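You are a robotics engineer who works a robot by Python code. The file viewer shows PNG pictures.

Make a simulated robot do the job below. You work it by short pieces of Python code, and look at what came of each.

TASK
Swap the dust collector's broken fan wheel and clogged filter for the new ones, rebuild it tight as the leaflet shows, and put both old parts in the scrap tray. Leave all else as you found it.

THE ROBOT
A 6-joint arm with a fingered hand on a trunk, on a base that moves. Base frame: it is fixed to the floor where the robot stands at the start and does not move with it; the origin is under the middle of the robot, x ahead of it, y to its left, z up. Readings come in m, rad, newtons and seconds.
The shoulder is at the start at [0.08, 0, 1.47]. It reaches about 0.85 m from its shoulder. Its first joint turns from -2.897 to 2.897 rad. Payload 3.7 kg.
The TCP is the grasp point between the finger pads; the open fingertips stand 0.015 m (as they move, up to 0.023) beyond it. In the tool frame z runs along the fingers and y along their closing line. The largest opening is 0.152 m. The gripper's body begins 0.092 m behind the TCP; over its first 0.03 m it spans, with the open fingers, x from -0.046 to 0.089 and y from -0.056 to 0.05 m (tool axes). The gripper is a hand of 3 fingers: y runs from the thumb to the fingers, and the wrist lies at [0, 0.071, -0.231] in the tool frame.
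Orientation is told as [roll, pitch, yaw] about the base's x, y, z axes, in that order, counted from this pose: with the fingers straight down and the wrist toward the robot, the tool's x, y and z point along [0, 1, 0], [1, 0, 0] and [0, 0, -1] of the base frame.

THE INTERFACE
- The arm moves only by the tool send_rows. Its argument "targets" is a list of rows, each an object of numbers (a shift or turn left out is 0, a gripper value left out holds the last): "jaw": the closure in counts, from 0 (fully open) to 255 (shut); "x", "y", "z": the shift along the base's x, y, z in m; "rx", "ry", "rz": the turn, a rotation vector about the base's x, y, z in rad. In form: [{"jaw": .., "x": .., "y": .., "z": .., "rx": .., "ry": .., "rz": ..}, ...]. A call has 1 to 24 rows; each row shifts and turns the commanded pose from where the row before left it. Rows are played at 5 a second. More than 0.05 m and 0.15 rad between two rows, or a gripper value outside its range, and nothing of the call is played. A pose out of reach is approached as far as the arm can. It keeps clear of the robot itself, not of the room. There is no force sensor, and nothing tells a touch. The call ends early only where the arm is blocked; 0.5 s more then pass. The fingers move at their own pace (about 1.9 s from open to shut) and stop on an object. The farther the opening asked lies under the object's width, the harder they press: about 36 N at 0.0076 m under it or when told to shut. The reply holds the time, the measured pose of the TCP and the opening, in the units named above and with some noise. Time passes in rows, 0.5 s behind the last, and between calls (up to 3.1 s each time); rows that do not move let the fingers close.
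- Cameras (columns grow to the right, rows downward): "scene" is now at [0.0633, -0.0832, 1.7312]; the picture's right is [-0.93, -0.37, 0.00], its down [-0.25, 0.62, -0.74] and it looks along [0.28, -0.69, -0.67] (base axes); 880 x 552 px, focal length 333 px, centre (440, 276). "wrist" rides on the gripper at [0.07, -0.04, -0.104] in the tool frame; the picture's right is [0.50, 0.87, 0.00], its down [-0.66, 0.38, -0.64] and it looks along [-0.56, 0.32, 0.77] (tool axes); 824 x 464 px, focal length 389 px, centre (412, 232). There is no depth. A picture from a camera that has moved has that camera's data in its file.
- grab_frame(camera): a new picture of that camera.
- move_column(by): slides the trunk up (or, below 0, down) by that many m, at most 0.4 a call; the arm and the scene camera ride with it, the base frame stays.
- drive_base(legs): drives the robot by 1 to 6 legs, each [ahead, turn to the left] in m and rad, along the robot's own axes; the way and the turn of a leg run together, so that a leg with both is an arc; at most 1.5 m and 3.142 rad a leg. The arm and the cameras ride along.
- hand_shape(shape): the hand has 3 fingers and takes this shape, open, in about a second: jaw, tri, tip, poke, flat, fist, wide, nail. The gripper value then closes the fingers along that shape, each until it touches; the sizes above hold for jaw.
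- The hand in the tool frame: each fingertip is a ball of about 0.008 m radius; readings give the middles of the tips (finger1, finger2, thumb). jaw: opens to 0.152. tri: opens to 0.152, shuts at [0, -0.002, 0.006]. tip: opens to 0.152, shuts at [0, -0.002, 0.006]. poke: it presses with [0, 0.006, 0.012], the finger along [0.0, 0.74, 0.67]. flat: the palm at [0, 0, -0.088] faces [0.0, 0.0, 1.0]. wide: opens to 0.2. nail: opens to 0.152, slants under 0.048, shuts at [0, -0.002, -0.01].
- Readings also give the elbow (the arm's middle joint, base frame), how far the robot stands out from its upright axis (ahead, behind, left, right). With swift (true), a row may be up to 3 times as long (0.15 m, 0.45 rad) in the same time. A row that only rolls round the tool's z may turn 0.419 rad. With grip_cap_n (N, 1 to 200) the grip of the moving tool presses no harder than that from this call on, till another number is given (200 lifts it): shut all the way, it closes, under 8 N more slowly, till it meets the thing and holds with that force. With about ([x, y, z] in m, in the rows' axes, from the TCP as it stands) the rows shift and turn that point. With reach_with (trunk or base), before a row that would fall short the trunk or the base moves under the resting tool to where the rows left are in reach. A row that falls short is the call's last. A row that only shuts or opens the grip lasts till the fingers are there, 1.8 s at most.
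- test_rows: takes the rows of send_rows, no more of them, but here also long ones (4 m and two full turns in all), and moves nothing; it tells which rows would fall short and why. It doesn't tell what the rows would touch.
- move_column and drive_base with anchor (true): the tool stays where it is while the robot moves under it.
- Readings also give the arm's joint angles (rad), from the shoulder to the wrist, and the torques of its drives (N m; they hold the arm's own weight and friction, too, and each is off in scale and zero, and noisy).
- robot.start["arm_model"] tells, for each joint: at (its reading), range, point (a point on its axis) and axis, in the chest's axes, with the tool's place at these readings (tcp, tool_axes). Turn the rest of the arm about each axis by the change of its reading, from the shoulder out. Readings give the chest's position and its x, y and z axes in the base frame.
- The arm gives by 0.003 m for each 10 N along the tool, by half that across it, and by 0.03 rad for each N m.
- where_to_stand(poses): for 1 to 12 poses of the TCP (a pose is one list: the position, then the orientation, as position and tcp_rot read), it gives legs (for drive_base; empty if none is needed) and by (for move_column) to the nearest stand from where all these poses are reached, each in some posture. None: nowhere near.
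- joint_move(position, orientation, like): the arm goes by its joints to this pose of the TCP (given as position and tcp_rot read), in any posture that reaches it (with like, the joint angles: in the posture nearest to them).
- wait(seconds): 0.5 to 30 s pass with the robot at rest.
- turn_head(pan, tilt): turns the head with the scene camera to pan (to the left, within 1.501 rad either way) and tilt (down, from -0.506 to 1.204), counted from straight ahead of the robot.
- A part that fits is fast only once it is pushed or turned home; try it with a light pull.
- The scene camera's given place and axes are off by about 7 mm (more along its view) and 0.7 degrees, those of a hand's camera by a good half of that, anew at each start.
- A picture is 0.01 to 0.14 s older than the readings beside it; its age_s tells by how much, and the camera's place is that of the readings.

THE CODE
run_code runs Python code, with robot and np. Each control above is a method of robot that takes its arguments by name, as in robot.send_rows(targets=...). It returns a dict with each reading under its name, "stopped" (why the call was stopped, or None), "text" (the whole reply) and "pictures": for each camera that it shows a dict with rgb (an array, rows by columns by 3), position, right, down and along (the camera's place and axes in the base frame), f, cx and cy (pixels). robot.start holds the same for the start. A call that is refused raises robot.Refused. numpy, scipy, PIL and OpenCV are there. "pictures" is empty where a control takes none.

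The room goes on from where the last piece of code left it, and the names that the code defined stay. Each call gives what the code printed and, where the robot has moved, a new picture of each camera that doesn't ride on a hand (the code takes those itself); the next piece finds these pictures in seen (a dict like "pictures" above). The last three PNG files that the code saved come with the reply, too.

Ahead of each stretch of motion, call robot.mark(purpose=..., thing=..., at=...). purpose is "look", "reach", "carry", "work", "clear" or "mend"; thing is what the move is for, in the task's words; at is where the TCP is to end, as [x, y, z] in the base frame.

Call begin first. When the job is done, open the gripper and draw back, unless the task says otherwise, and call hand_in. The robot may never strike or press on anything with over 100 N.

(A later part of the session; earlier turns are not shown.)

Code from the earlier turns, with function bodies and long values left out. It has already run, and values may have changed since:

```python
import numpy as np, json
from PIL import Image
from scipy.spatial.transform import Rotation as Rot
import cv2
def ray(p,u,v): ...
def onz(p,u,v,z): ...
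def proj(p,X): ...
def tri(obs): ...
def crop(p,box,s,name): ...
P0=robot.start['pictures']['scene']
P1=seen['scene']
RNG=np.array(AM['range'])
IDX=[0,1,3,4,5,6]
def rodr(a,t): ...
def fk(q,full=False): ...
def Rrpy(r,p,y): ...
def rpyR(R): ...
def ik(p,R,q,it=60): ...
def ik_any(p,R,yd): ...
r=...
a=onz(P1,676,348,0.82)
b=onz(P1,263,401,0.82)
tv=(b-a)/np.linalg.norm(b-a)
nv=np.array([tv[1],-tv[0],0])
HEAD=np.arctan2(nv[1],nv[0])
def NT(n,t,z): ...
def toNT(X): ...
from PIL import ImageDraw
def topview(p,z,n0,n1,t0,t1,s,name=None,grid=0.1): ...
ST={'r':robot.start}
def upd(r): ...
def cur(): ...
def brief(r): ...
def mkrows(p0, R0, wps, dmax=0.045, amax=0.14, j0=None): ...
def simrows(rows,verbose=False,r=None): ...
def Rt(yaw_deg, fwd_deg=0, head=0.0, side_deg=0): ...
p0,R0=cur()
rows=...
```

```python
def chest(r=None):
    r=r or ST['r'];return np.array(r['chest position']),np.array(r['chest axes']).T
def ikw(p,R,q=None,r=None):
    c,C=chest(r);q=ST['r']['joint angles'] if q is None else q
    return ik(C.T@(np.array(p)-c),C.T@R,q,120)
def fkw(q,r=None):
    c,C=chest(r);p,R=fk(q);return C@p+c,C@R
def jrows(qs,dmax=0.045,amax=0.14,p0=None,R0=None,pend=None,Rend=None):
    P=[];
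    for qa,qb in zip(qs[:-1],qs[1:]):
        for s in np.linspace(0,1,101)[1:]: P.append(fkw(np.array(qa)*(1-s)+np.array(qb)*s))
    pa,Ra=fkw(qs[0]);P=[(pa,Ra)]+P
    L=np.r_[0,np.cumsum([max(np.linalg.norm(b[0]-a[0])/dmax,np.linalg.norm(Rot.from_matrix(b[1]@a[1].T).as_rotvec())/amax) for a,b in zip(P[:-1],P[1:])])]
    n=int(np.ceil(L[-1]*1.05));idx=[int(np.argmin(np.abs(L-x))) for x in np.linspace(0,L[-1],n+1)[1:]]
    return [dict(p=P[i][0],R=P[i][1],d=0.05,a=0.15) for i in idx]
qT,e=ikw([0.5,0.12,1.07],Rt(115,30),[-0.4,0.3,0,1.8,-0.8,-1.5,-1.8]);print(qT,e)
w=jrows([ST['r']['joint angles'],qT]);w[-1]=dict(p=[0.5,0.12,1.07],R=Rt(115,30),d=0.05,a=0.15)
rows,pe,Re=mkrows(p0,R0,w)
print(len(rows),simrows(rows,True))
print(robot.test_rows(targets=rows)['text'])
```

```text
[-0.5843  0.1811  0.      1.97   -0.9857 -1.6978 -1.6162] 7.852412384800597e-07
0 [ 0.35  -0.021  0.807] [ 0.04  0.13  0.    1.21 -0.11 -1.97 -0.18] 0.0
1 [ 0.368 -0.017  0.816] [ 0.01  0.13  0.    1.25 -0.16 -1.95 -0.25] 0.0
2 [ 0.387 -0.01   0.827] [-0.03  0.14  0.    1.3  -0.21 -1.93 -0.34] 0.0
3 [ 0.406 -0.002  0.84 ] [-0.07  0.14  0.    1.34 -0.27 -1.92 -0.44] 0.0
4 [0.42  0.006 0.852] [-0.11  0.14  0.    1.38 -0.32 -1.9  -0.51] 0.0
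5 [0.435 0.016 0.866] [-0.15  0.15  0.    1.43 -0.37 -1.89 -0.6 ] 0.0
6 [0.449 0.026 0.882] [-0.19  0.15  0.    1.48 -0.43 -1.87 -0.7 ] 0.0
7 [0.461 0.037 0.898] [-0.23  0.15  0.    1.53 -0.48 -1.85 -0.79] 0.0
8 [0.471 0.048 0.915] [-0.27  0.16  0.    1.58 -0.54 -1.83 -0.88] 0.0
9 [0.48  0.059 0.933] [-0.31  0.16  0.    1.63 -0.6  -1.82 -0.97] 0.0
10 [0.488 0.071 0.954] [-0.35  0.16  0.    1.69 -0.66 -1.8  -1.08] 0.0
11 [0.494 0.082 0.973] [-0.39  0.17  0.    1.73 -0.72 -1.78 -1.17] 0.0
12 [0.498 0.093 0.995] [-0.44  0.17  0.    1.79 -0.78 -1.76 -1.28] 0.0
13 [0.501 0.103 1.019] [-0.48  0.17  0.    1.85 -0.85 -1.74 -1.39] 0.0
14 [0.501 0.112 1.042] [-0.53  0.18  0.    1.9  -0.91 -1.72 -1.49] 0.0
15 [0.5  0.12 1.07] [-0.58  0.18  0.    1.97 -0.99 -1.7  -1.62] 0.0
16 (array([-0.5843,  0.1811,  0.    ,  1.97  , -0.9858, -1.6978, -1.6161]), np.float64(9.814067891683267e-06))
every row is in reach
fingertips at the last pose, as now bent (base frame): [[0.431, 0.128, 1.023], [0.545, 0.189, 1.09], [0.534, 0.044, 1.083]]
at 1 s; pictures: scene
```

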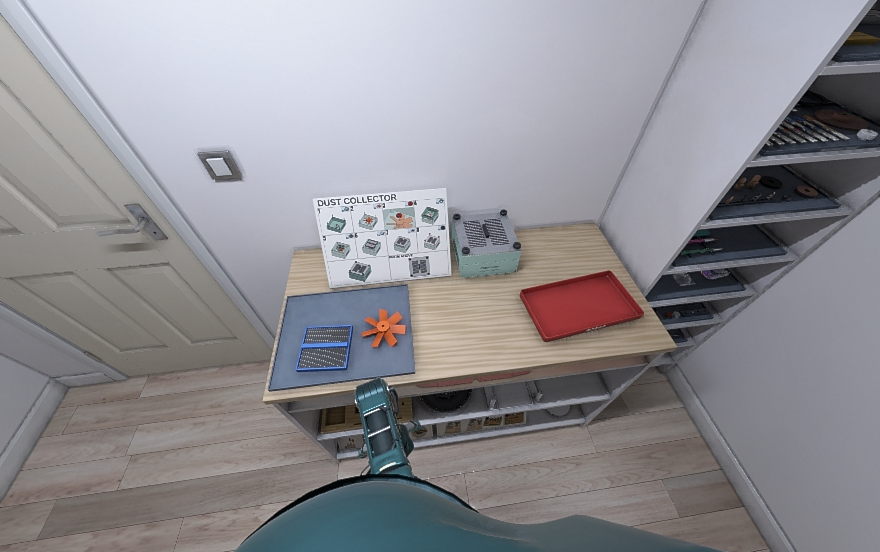

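```python
def send(rows,**kw):
    out=None
    for i in range(0,len(rows),24):
        out=upd(robot.send_rows(targets=rows[i:i+24],**kw))
        if out.get('stopped'):
            print('STOPPED',out['stopped']);break
    return out
robot.mark(purpose='reach',thing='dust collector',at=[0.5,0.12,1.07])
r=send(rows);brief(r)
S=NT(0.225,-0.19,0);x0,y0,h0=r['robot x, y, heading']
dx,dy=S[0]-x0,S[1]-y0;th=np.arctan2(dy,dx)
legs=[[0,float(th-h0)],[float(np.hypot(dx,dy)),0],[0,float(HEAD-th)]];print(legs)
robot.mark(purpose='reach',thing='dust collector',at=list(map(float,NT(0.725,-0.07,1.07))))
r=upd(robot.drive_base(legs=legs));print(r['text'])
r=upd(robot.turn_head(pan=0.0,tilt=0.95))
P2=r['pictures']['scene']
W1=robot.grab_frame(camera='wrist')['pictures']['wrist'];Image.fromarray(W1['rgb']).resize((1648,928),Image.LANCZOS).save('a.png')
```

```text
t 5.1 stop None pos [0.5019, 0.1189, 1.0745] NT [0.4399 0.2693 1.0745] rot [-0.48, 0.211, 1.954] gap 0.1516 
  q [-0.578, 0.19, 0.0, 1.976, -0.984, -1.702, -1.63] tau [0.64, 8.06, -0.3, 5.89, -0.55, 0.77, -0.08] chest 1.4698
[[0, -1.0163927827739345], [0.29800236962611454, 0], [0, 0.7026139247365772]]
t: 11.7
position: [0.6706, -0.2938, 1.0738]
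tcp_rot: [-0.485, 0.21, 1.638]
finger_gap: 0.1516
shape: jaw
fingertips: [[0.0728, 0.0417, 0.0058], [-0.0732, 0.0411, 0.0058], [0.0004, -0.084, 0.0061]]
joint angles: [-0.576, 0.187, 0.0, 1.979, -0.983, -1.702, -1.628]
joint torques: [0.1, 8.32, -0.39, 5.81, -0.58, 0.75, -0.09]
elbow: [0.3281, -0.2505, 1.1419]
trunk travel left (down, up): [-0.83, 0.01]
robot x, y, heading: [0.1558, -0.253, -0.312]
stands out: [0.56, 0.268, 0.304, 0.304]
chest position: [0.1572, -0.2509, 1.4688]
chest axes: [[0.9512, -0.3086, 0.0001], [0.3086, 0.9512, 0.0002], [-0.0001, -0.0001, 1.0]]
head pan, tilt: [-0.45, 0.85]
Traceback (most recent call last):
  File "code13", line 17, in <module>
    P2=r['pictures']['scene']
       ~~~~~~~~~~~~~^^^^^^^^^
KeyError: 'scene'
at 13 s; pictures: scene
```

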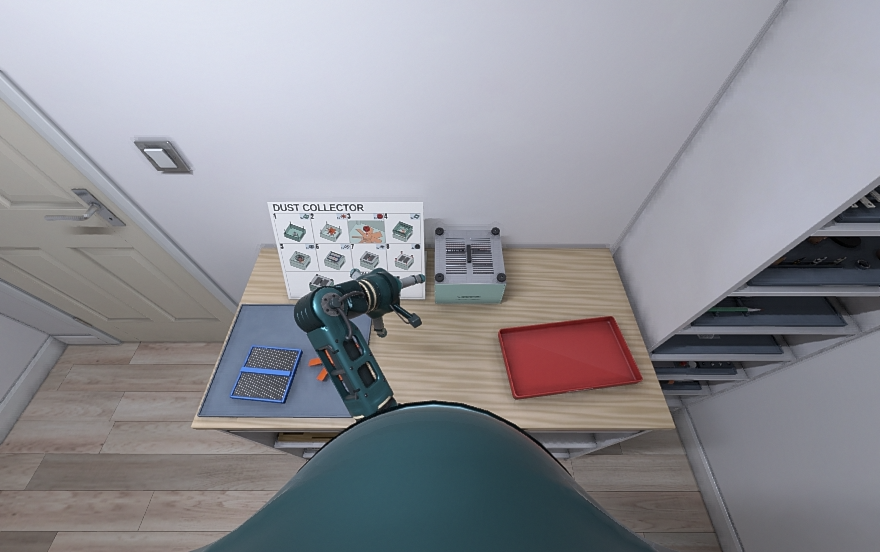

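```python
def grab(c): return robot.grab_frame(camera=c)['pictures'][c]
def save(p,name,s=2): Image.fromarray(p['rgb']).resize((int(p['rgb'].shape[1]*s),int(p['rgb'].shape[0]*s)),Image.LANCZOS).save(name)
def stack(c,n=6):
    ps=[grab(c) for i in range(n)];p=dict(ps[0])
    p['rgb']=np.mean([q['rgb'].astype(float) for q in ps],0).round().astype(np.uint8)
    for k in ('position','right','down','along'): p[k]=np.mean([q[k] for q in ps],0)
    return p
P2=stack('scene');W1=stack('wrist');save(W1,'a.png')
crop(P2,(250,190,530,330),5,'b.png')
print(rpyR(Rt(115,30)))
```

```text
[-0.4821  0.2129  1.9546]
at 13 s; pictures: a.png, b.png
```

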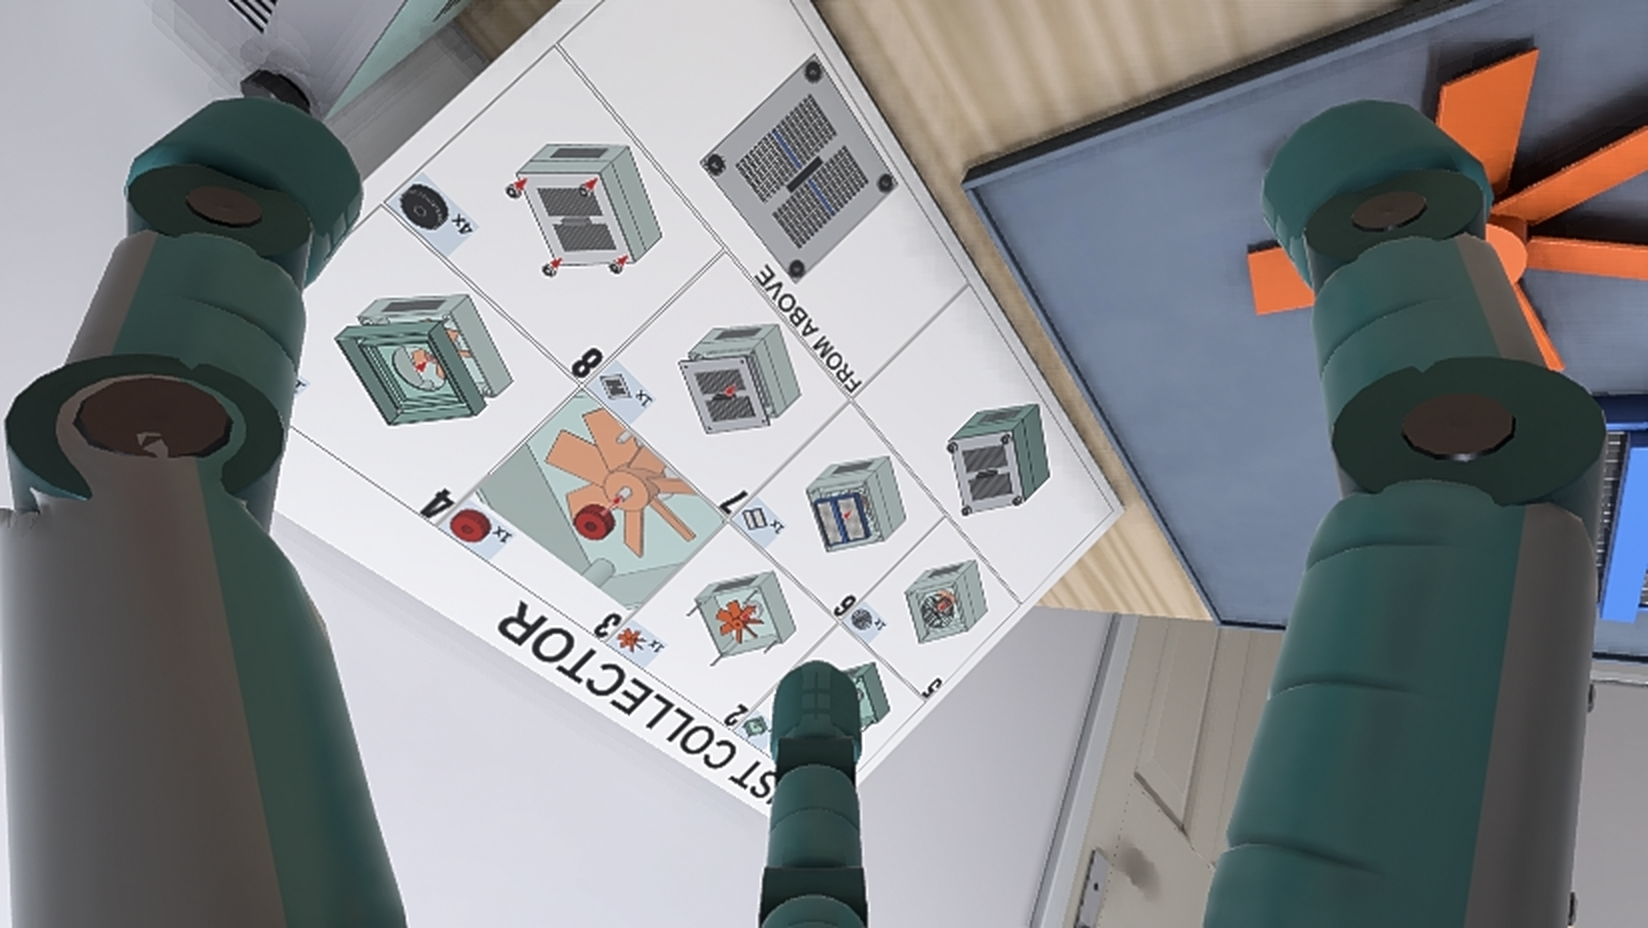

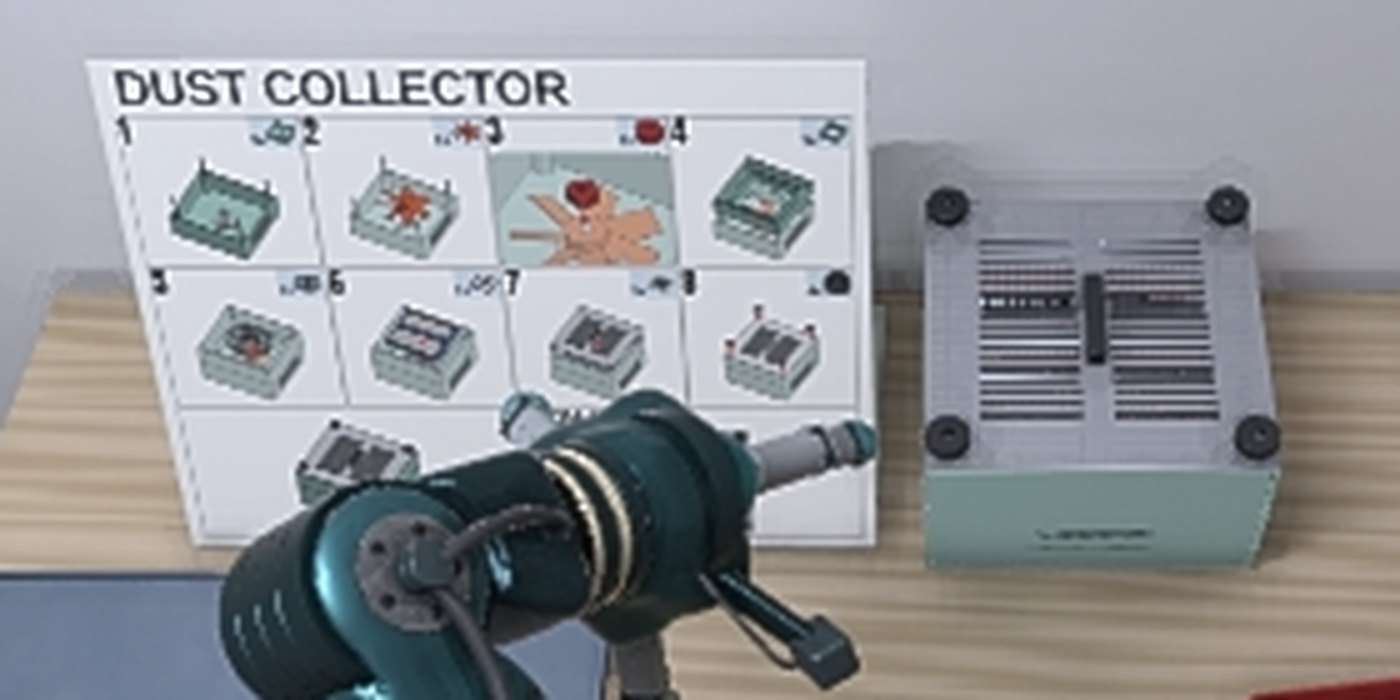

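```python
# grid crossings in wrist picture (2x px): cols 0..4, rows 1(between top and middle), 2 (between middle and bottom)
src=np.array([[557,47],[724,250],[850,402],[946,516],[1020,603],[383,204],[582,384],[727,521],[925,700]])/2
dst=np.array([[4,2],[3,2],[2,2],[1,2],[0,2],[4,1],[3,1],[2,1],[0,1]])*np.array([380,330])+[40,100]
Hm,_=cv2.findHomography(src-0.5,dst.astype(float))
img=cv2.warpPerspective(W1['rgb'],Hm,(1600,1150),flags=cv2.INTER_LANCZOS4)
Image.fromarray(img).save('a.png')
S2=np.diag([3,3,1.])
T=np.array([[1,0,-1160],[0,1,-100],[0,0,1.]])
Image.fromarray(cv2.warpPerspective(W1['rgb'],S2@T@Hm,(1200,1000),flags=cv2.INTER_LANCZOS4)).save('b.png')
T=np.array([[1,0,-40],[0,1,-430],[0,0,1.]])
Image.fromarray(cv2.warpPerspective(W1['rgb'],np.diag([2,2,1.])@T@Hm,(1540,680),flags=cv2.INTER_LANCZOS4)).save('c.png')
```

```text
at 13 s; pictures: a.png, b.png, c.png
```

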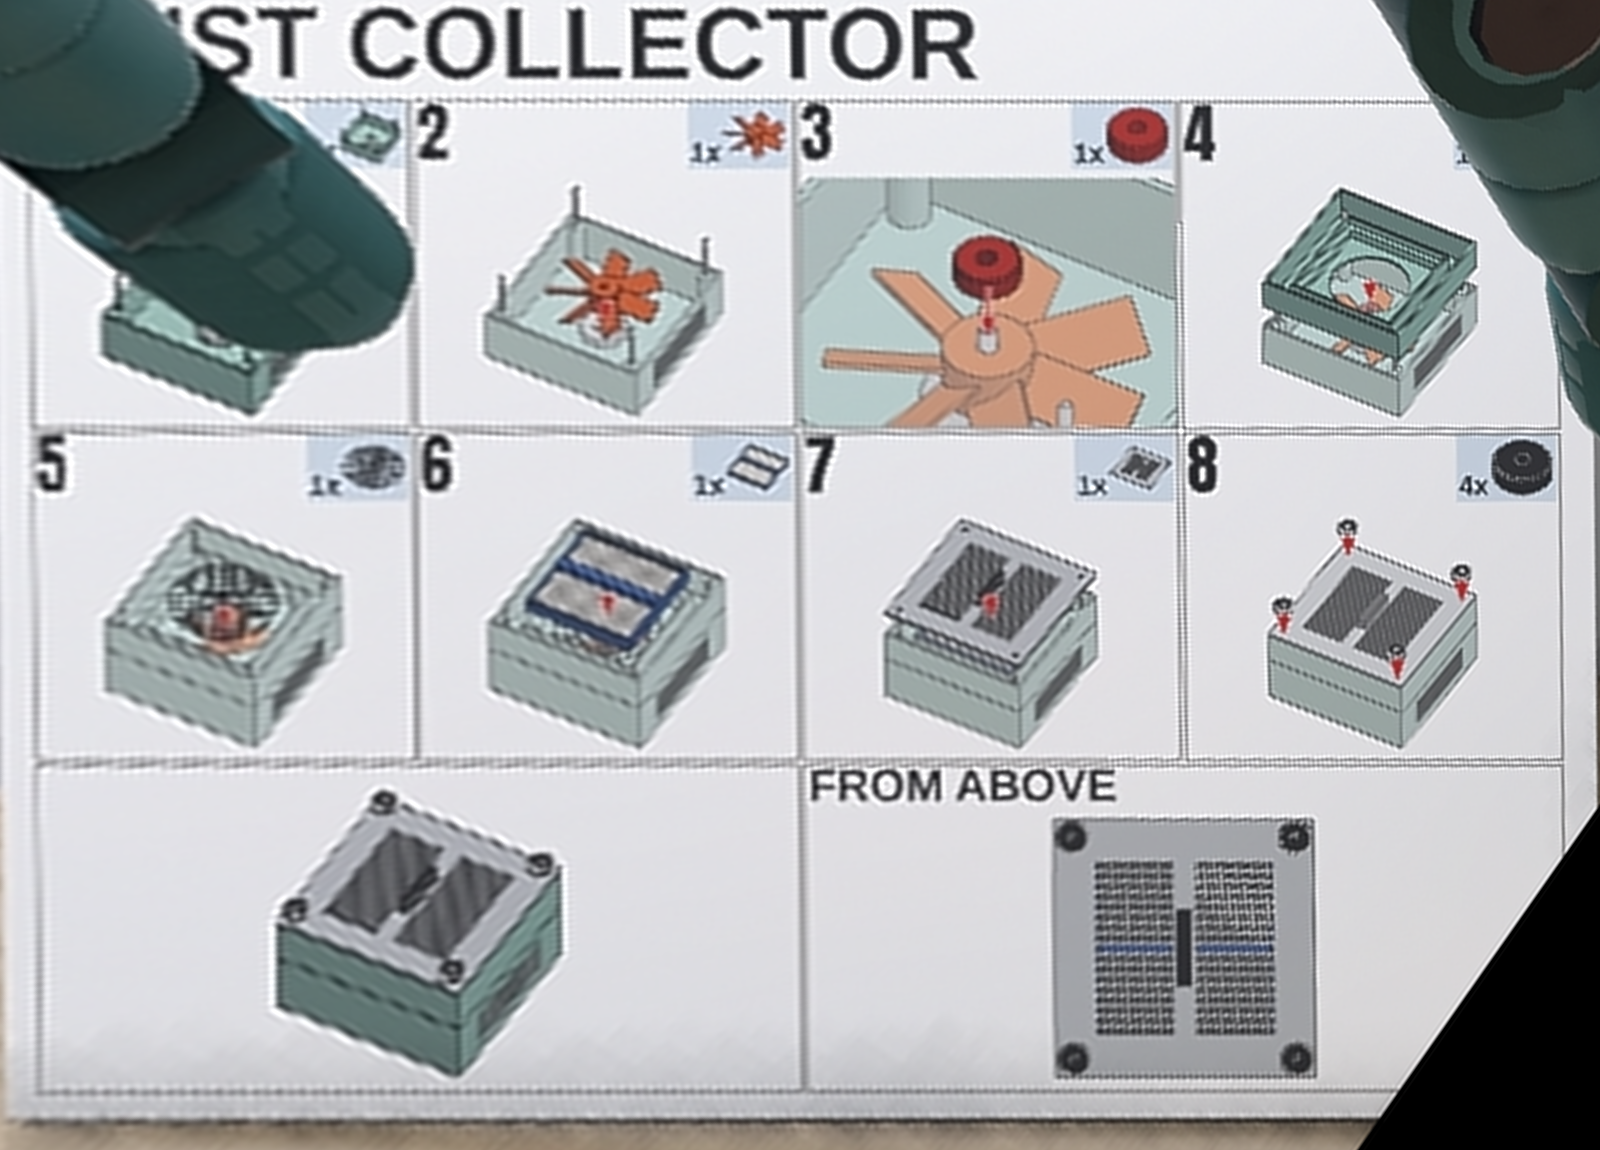

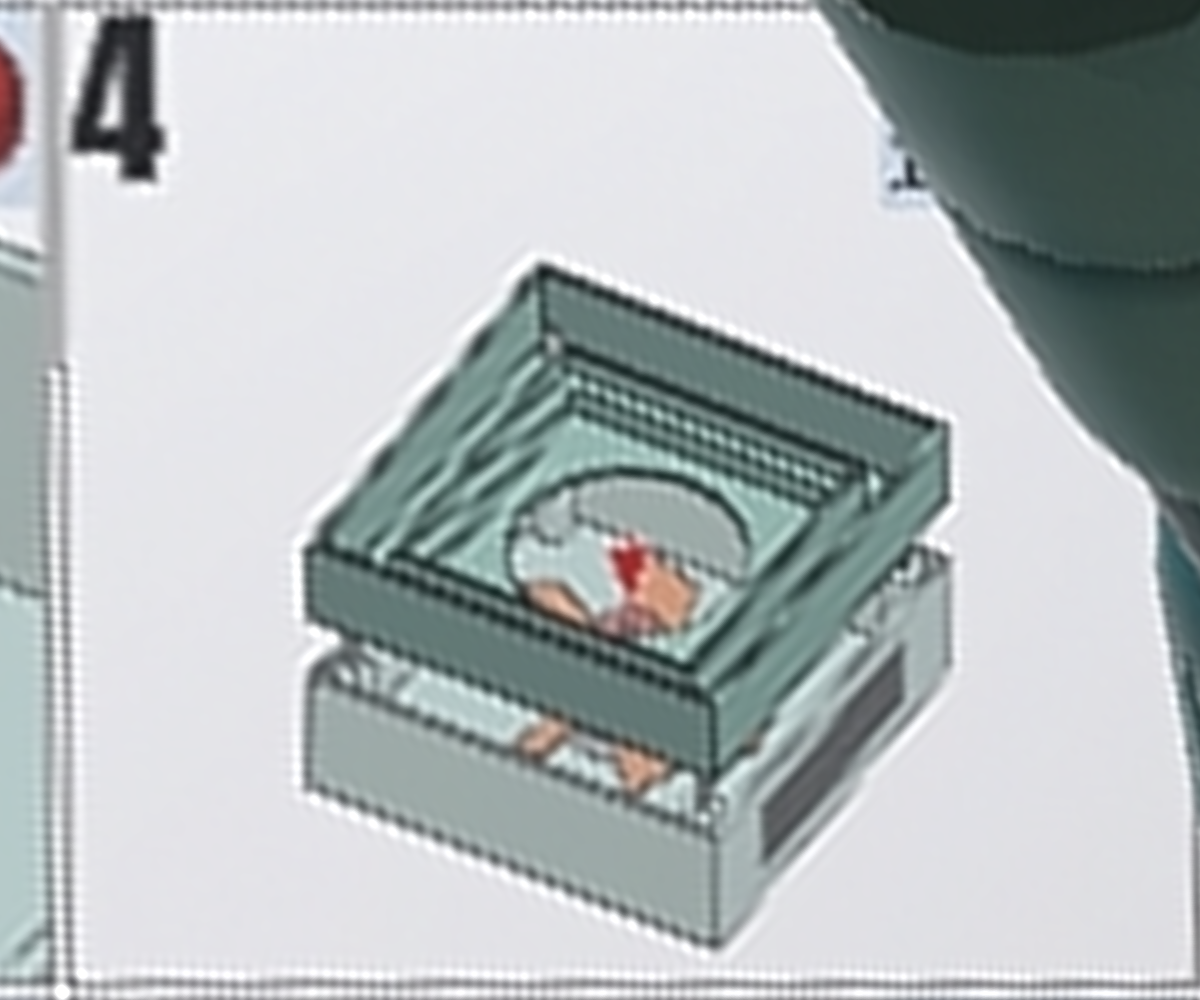

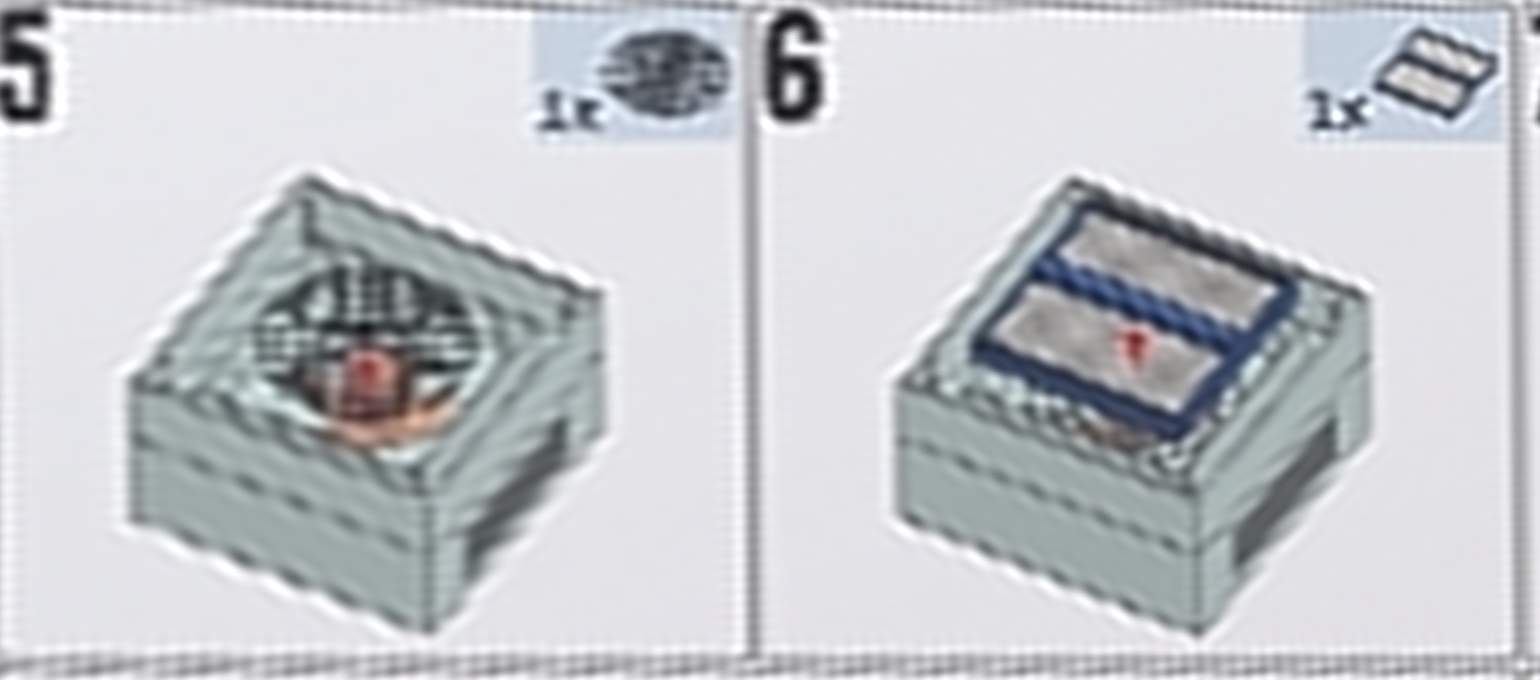

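```python
def cp(box,s,x,y): return (box[0]+x/s,box[1]+y/s)
b1=(260,170);b2=(250,190);b0=(0,260)
f={'BL':[(P0,*cp(b0,4,947,176)),(P1,*cp(b1,4,787,186)),(P2,*cp(b2,5,947,205))],
'BR':[(P0,*cp(b0,4,1143,61)),(P1,*cp(b1,4,974,170)),(P2,*cp(b2,5,1227,205))],
'FL':[(P0,*cp(b0,4,1062,287)),(P1,*cp(b1,4,823,321)),(P2,*cp(b2,5,947,437))],
'FR':[(P0,*cp(b0,4,1263,154)),(P1,*cp(b1,4,1028,301)),(P2,*cp(b2,5,1257,437))],
'baseFL':[(P0,*cp(b0,4,1108,400)),(P1,*cp(b1,4,805,432)),(P2,*cp(b2,5,926,567))],
'baseFR':[(P0,*cp(b0,4,1320,246)),(P1,*cp(b1,4,1029,405)),(P2,*cp(b2,5,1256,567))],
'matBR':[(P0,*cp(b0,4,867,588)),(P1,*cp(b1,4,590,460)),(W1,965/2,180/2)],
'matBL':[(P1,*cp(b1,4,108,506)),(P2,241,305),(W1,1220/2,626/2)],
'tabFR':[(P0,480,305),(P1,676,348),(P2,674.5,427)],
'tabFL':[(P1,263,401),(P2,191.5,427)],
'leafBL':[(P0,*cp(b0,4,402,890)),(P1,*cp(b1,4,278,470)),(P2,*cp(b2,5,194,545)),(W1,1124/2,510/2)],
}
for k,v in f.items():
    X,res=tri(v);print(k,toNT(X),np.array(res).tolist())
crop(P2,(420,215,520,315),10,'a.png')
print(toNT(ST['r']['chest position']))
```

```text
BL [ 1.0286 -0.1893  0.9745] [[-2.9, 0.3], [1.2, 0.5], [0.9, 0.4]]
BR [ 1.0264 -0.3581  0.9777] [[-2.3, 0.6], [1.2, 0.2], [1.0, 0.2]]
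FL [ 0.857  -0.19    0.9746] [[-3.1, 0.8], [1.5, 0.4], [1.1, 0.4]]
FR [ 0.8561 -0.3586  0.9768] [[-2.6, 0.9], [1.5, 0.3], [1.3, 0.2]]
baseFL [ 0.8436 -0.1778  0.8587] [[-2.5, 1.1], [1.1, -0.1], [1.1, 0.5]]
baseFR [ 0.8395 -0.3726  0.867 ] [[-2.0, 0.6], [0.9, 0.3], [1.1, 0.3]]
matBR [0.8326 0.0052 0.8553] [[-1.8, 1.3], [1.9, 1.5], [-4.9, 5.1]]
matBL [0.845  0.4107 0.8451] [[0.1, 1.7], [0.3, 0.5], [-4.2, 2.7]]
tabFR [ 0.5059 -0.7697  0.8394] [[-2.7, 2.8], [2.5, -0.8], [3.9, 1.0]]
tabFL [0.5078 0.4229 0.8308] [[0.1, 0.1], [-0.1, -0.1]]
leafBL [0.865  0.2687 0.8442] [[-4.9, 2.7], [1.8, 1.7], [1.4, 1.0], [-5.4, 3.9]]
[ 0.2277 -0.1893  1.4688]
at 13 s; pictures: a.png
```

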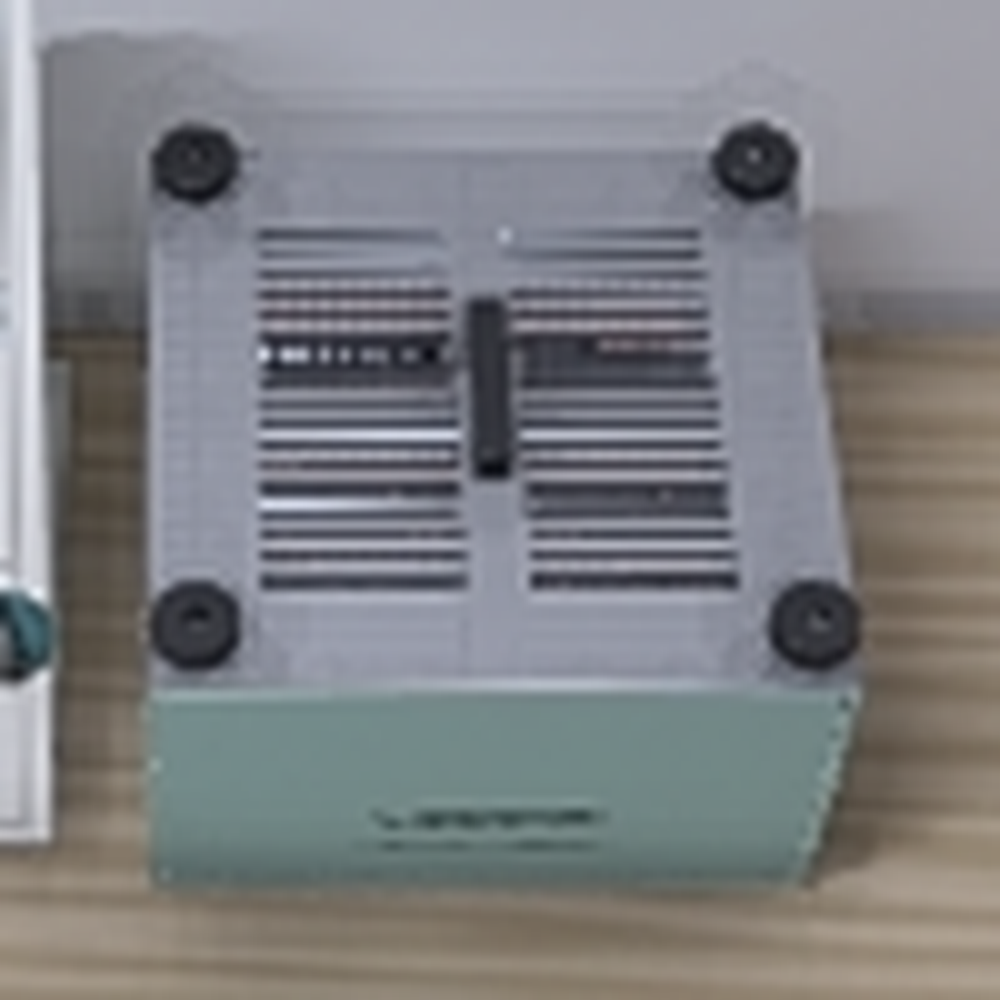

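```python
def feas(p,R,cz,q=None):
    c,C=chest();c=c.copy();c[2]=cz
    pl=C.T@(np.array(p)-c);best=(None,9)
    for q0 in ([q] if q is not None else [])+[[-np.arctan2(pl[1],pl[0]-0.08),0.6,0,1.1,-0.6,-1.4,-2.0]]:
        qq,e=ik(pl,C.T@R,q0,80)
        if e<best[1]: best=(qq,e)
    qq,e=best
    m=min((qq[IDX]-RNG[IDX,0]).min(),(RNG[IDX,1]-qq[IDX]).min(),qq[3]-0.235)
    return (round(m,2) if e<1e-3 else -1),qq
def Rz(d): return Rot.from_euler('z',np.radians(d)).as_matrix()
for f_ in (20,25,30,35,40):
    for cz in (1.47,1.42,1.37,1.32):
        R=Rt(90,f_,HEAD)
        print(f_,cz,'fetch',feas(NT(0.955,-0.278,0.965),R,cz)[0],'above',feas(NT(0.93,-0.278,1.03),R,cz)[0],'place',feas(NT(0.72,-0.2,0.965),Rz(-17)@R,cz)[0],'lidlift',feas(NT(0.72,-0.2,1.01),Rz(-17)@R,cz)[0],'lidpark',feas(NT(0.93,-0.51,0.85),Rz(-5)@R,cz)[0],'lidpark old',feas(NT(0.96,-0.29,0.85),R,cz)[0])
for yaw in (160,165,170,175,180):
    print(yaw,[feas(NT(0.72,-0.2,0.94),Rt(yaw,0,HEAD,sd),1.47)[0] for sd in (-15,-10,0,10,15)])
```

```text
20 1.47 fetch -1 above 0.51 place 0.15 lidlift 0.04 lidpark -1 lidpark old -1
20 1.42 fetch -1 above 0.55 place 0.03 lidlift -1 lidpark -1 lidpark old -1
20 1.37 fetch 0.33 above 0.43 place -1 lidlift -1 lidpark -1 lidpark old -1
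20 1.32 fetch 0.54 above 0.33 place -1 lidlift -1 lidpark -1 lidpark old -1
25 1.47 fetch -1 above 0.67 place 0.2 lidlift 0.09 lidpark -1 lidpark old -1
25 1.42 fetch 0.25 above 0.58 place 0.08 lidlift -1 lidpark -1 lidpark old -1
25 1.37 fetch 0.56 above 0.46 place -1 lidlift -1 lidpark -1 lidpark old -1
25 1.32 fetch 0.58 above 0.36 place -1 lidlift -1 lidpark -1 lidpark old -1
30 1.47 fetch -1 above 0.75 place 0.25 lidlift 0.14 lidpark -1 lidpark old -1
30 1.42 fetch 0.48 above 0.62 place 0.13 lidlift 0.03 lidpark -1 lidpark old -1
30 1.37 fetch 0.7 above 0.5 place 0.02 lidlift -1 lidpark -1 lidpark old -1
30 1.32 fetch 0.6 above 0.4 place -1 lidlift -1 lidpark -1 lidpark old 0.26
35 1.47 fetch 0.19 above 0.8 place 0.3 lidlift 0.2 lidpark -1 lidpark old -1
35 1.42 fetch 0.61 above 0.67 place 0.19 lidlift 0.09 lidpark -1 lidpark old -1
35 1.37 fetch 0.77 above 0.55 place 0.08 lidlift -1 lidpark -1 lidpark old -1
35 1.32 fetch 0.65 above 0.44 place -1 lidlift -1 lidpark -1 lidpark old 0.45
40 1.47 fetch 0.36 above 0.86 place 0.35 lidlift 0.26 lidpark -1 lidpark old -1
40 1.42 fetch 0.69 above 0.73 place 0.24 lidlift 0.15 lidpark -1 lidpark old -1
40 1.37 fetch 0.83 above 0.61 place 0.14 lidlift 0.05 lidpark -1 lidpark old -1
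40 1.32 fetch 0.7 above 0.5 place 0.04 lidlift -1 lidpark -1 lidpark old 0.56
160 [np.float64(0.38), np.float64(0.34), np.float64(0.27), np.float64(0.19), np.float64(0.16)]
165 [np.float64(0.27), np.float64(0.23), np.float64(0.16), np.float64(0.09), np.float64(0.05)]
170 [np.float64(0.16), np.float64(0.13), np.float64(0.05), -1, -1]
175 [np.float64(0.05), np.float64(0.02), -1, -1, -1]
180 [-1, -1, -1, -1, -1]
at 13 s; pictures: none, as the robot has not moved
```

```python
def J(gap): return float(np.clip(255*(1-gap/0.152),0,255))
def go(wps,check=True,start=None,**kw):
    p0,R0=start if start is not None else cur()
    rows,pe,Re=mkrows(p0,R0,wps,dmax=kw.pop('dmax',0.04))
    if check:
        q,w=simrows(rows)
        if w>2e-3: raise RuntimeError('unreachable %f'%w)
    r=send(rows,**kw);ST['cmd']=(pe,Re);brief(r);return r
Rh=Rt(150,10,HEAD)
for cz,z in ((1.47,1.13),(1.38,1.04),(1.38,0.965),(1.36,0.965)):
    print(cz,z,feas(NT(0.94 if z>1 else 0.955,-0.278,z),Rh,cz))
print('place',feas(NT(0.72,-0.245,0.97),Rh,1.38),feas(NT(0.72,-0.245,0.97),Rh,1.36))
robot.mark(purpose='reach',thing='dust collector (lid handle)',at=list(map(float,NT(0.955,-0.278,0.965))))
r=go([dict(p=NT(0.93,-0.278,1.14),R=Rh,jaw=J(0.10),n=9)])
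W2=stack('wrist');save(W2,'a.png')
```

```text
1.47 1.13 (np.float64(0.31), array([ 0.1028,  0.8571,  0.    ,  1.1284, -0.2761, -1.1756, -2.6884]))
1.38 1.04 (np.float64(0.31), array([ 0.1028,  0.8571,  0.    ,  1.1284, -0.2761, -1.1756, -2.6884]))
1.38 0.965 (np.float64(0.43), array([ 0.1001,  0.8812,  0.    ,  0.7905, -0.336 , -0.877 , -2.5754]))
1.36 0.965 (np.float64(0.4), array([ 0.1001,  0.8818,  0.    ,  0.8651, -0.3174, -0.9482, -2.6059]))
place (np.float64(0.27), array([ 0.0682,  0.1558,  0.    ,  2.0985, -0.282 , -1.4424, -2.7355])) (np.float64(0.25), array([ 0.0682,  0.1898,  0.    ,  2.1412, -0.28  , -1.516 , -2.7568]))
t 16.0 stop None pos [0.7981, -0.5547, 1.135] NT [ 0.9312 -0.2785  1.135 ] rot [-0.086, 0.154, 2.294] gap 0.0992 
  q [0.103, 0.834, 0.0, 1.199, -0.272, -1.22, -2.705] tau [-0.14, 16.99, -0.19, 6.18, -0.18, 0.88, -0.15] chest 1.4688
at 16 s; pictures: scene, a.png
```

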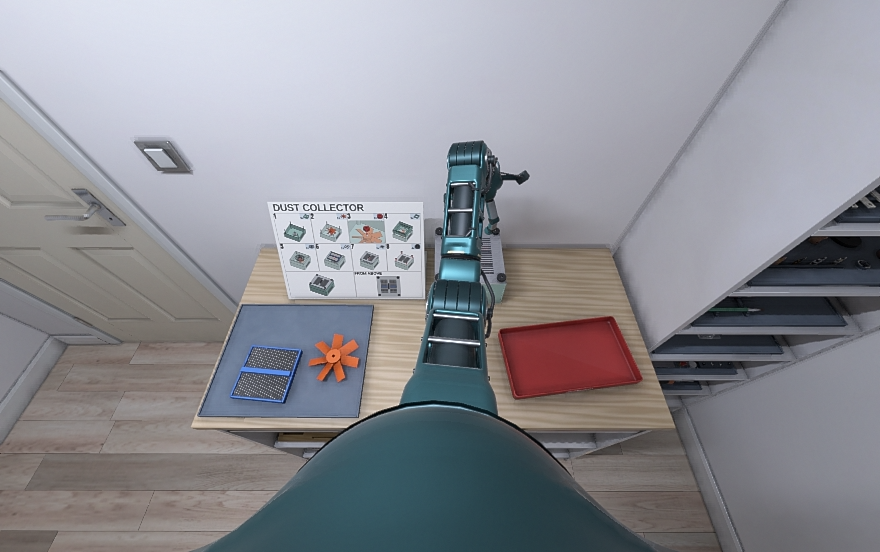

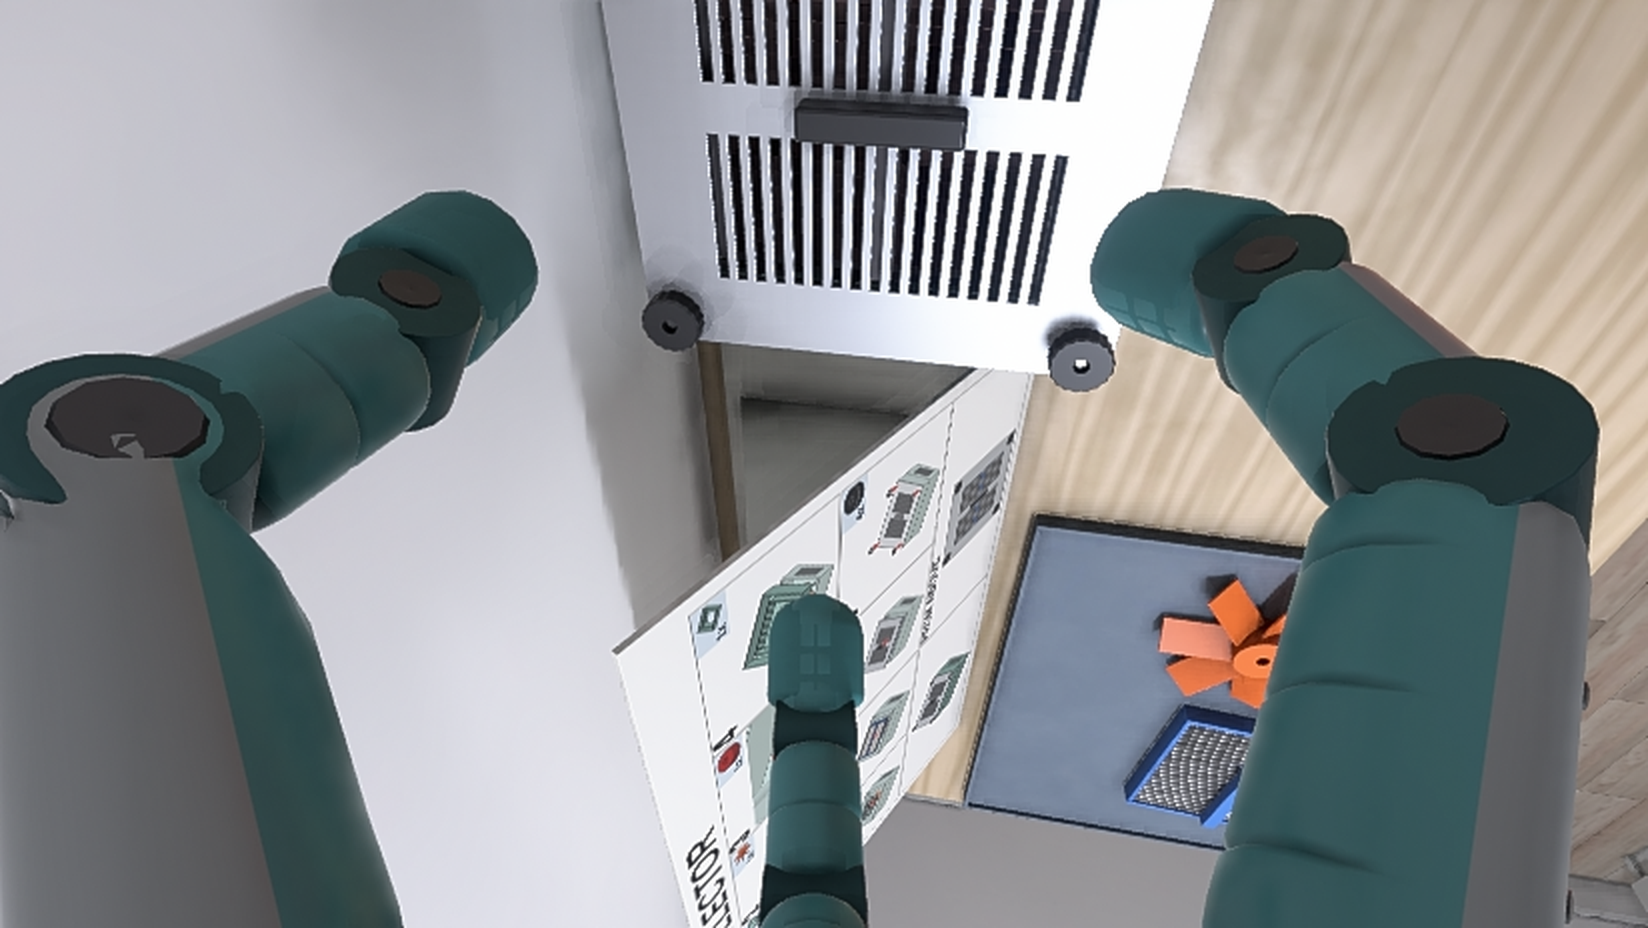

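```python
P3=stack('scene')
r=upd(robot.move_column(by=-0.09));brief(r)
W3=stack('wrist');save(W3,'a.png');P4=stack('scene')
r=upd(robot.grab_frame(camera='wrist'));print(r.keys());print(r['text'])
```

```text
t 17.7 stop None pos [0.7981, -0.555, 1.0459] NT [ 0.9313 -0.2788  1.0459] rot [-0.086, 0.154, 2.294] gap 0.0992 
  q [0.103, 0.836, 0.0, 1.197, -0.272, -1.22, -2.704] tau [-0.21, 16.53, -0.09, 5.81, -0.28, 1.01, -0.11] chest 1.3797
dict_keys(['stopped', 'text', 'taken', 'pictures'])
taken
at 18 s; pictures: scene, a.png
```

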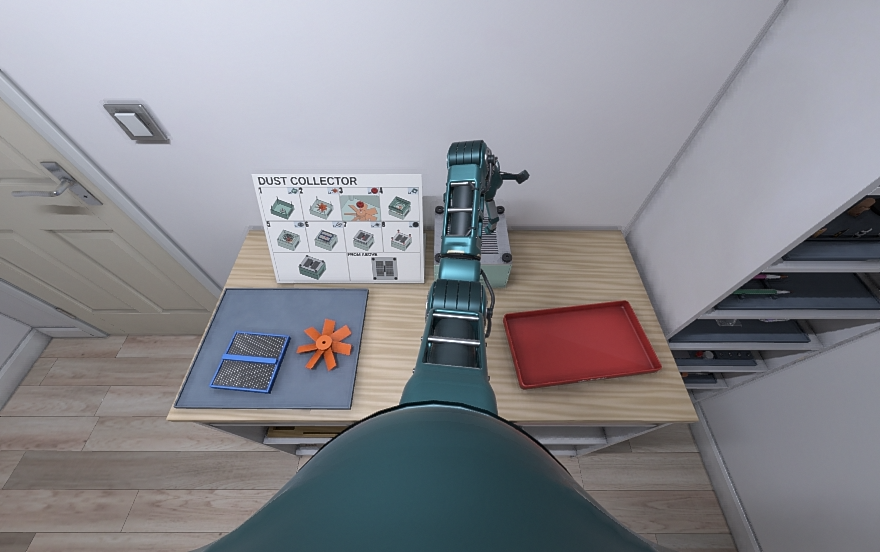

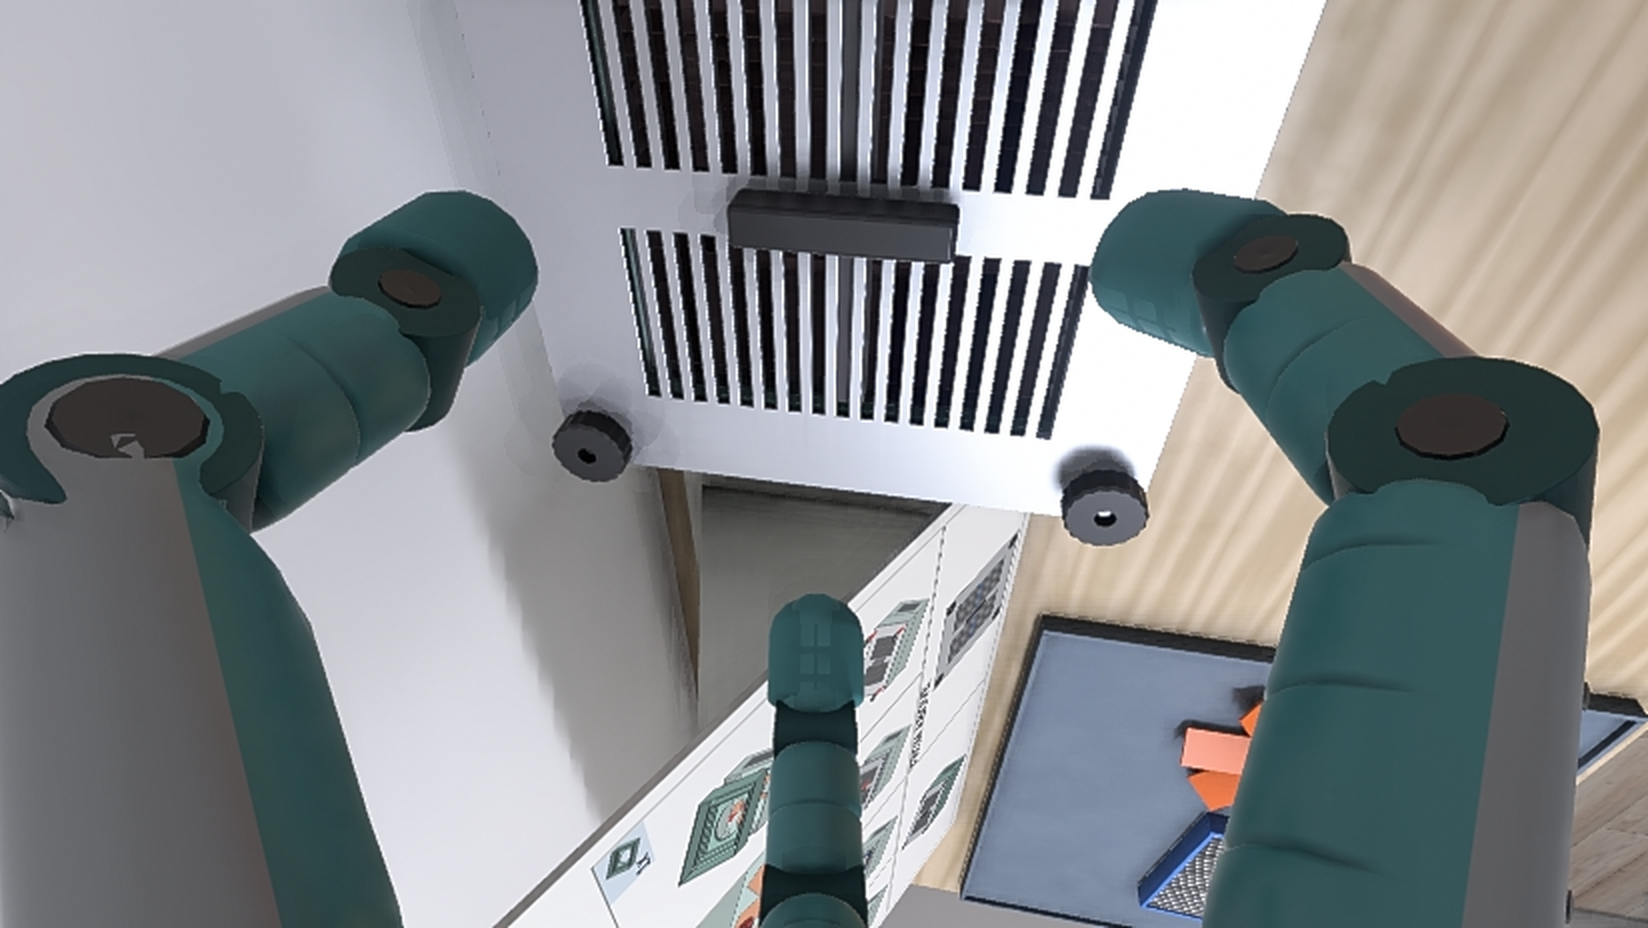

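```python
def tiles(items,name,half=12,s=12,cols=6):
    # items: (pic,u,v,label); draws a cross at the given point
    n=len(items);rows_=(n+cols-1)//cols;S=2*half*s
    out=Image.new('RGB',(S*min(cols,n),S*rows_))
    for i,(p,u,v,l) in enumerate(items):
        M=np.array([[1/s,0,u-half+0.5/s-0.5],[0,1/s,v-half+0.5/s-0.5]])
        t=cv2.warpAffine(p['rgb'],M,(S,S),flags=cv2.INTER_CUBIC|cv2.WARP_INVERSE_MAP)
        t=Image.fromarray(t);d=ImageDraw.Draw(t);c=S/2
        for a,b in ((-14,-5),(5,14)):
            d.line([(c+a,c),(c+b,c)],fill=(0,255,0));d.line([(c,c+a),(c,c+b)],fill=(0,255,0))
        d.text((3,3),l,fill=(255,255,0));d.rectangle([0,0,S-1,S-1],outline=(255,255,255))
        out.paste(t,((i%cols)*S,(i//cols)*S))
    out.save(name)
PIC=dict(P0=P0,P1=P1,P2=P2,P3=P3,P4=P4,W1=W1,W2=W2,W3=W3)
OB={
'nBL':dict(P0=(236.9,303.6),P1=(456.8,216.2),P2=(439.4,230.6),W2=(334.5,163.5),W3=(293.5,228)),
'nFL':dict(P0=(265.5,331.3),P1=(465.7,249.9),P2=(439.5,277.0),W2=(540.5,183),W3=(552.5,259)),
'nBR':dict(P0=(285.9,274.9),P1=(503.6,212.2),P2=(495.5,230.6),P4=(501,209)),
'nFR':dict(P0=(315.9,298.1),P1=(517.1,245),P2=(501.6,277.0),P4=(508.3,257)),
'matBR':dict(P0=(216.8,407),P1=(407.5,285),P3=(373.5,305),P4=(368,289),W1=(481.5,90.5),W2=(516,262),W3=(519,314)),
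'matBL':dict(P1=(287,296.5),P3=(241,305),P4=(225,289),W1=(610,314),W2=(483,403),W3=(480.5,448.5)),
'hub':dict(P0=(208.9,472.9),P1=(383,326),P3=(333.3,355),P4=(323.3,342),W2=(631.5,330.5)),
'lfBL':dict(P0=(100.5,482.5),P1=(329.5,287.5),P3=(289,298.5),P4=(276,282.5),W1=(562,255)),
'lfTR':dict(P0=(204,283),P1=(446,188),P3=(423,202),P4=(420.5,174.5),W2=(308,326)),
'tabFR':dict(P0=(480,305),P1=(676,348),P3=(674.5,427),P4=(698.5,419)),
'tabFL':dict(P1=(263,401),P3=(191.5,427),P4=(166.5,419)),
}
its=[(PIC[k],*uv,n+' '+k) for n,d in OB.items() for k,uv in d.items()]
tiles(its[:28],'a.png',half=10,s=11,cols=7);tiles(its[28:],'b.png',half=10,s=11,cols=7)
```

```text
at 18 s; pictures: a.png, b.png
```

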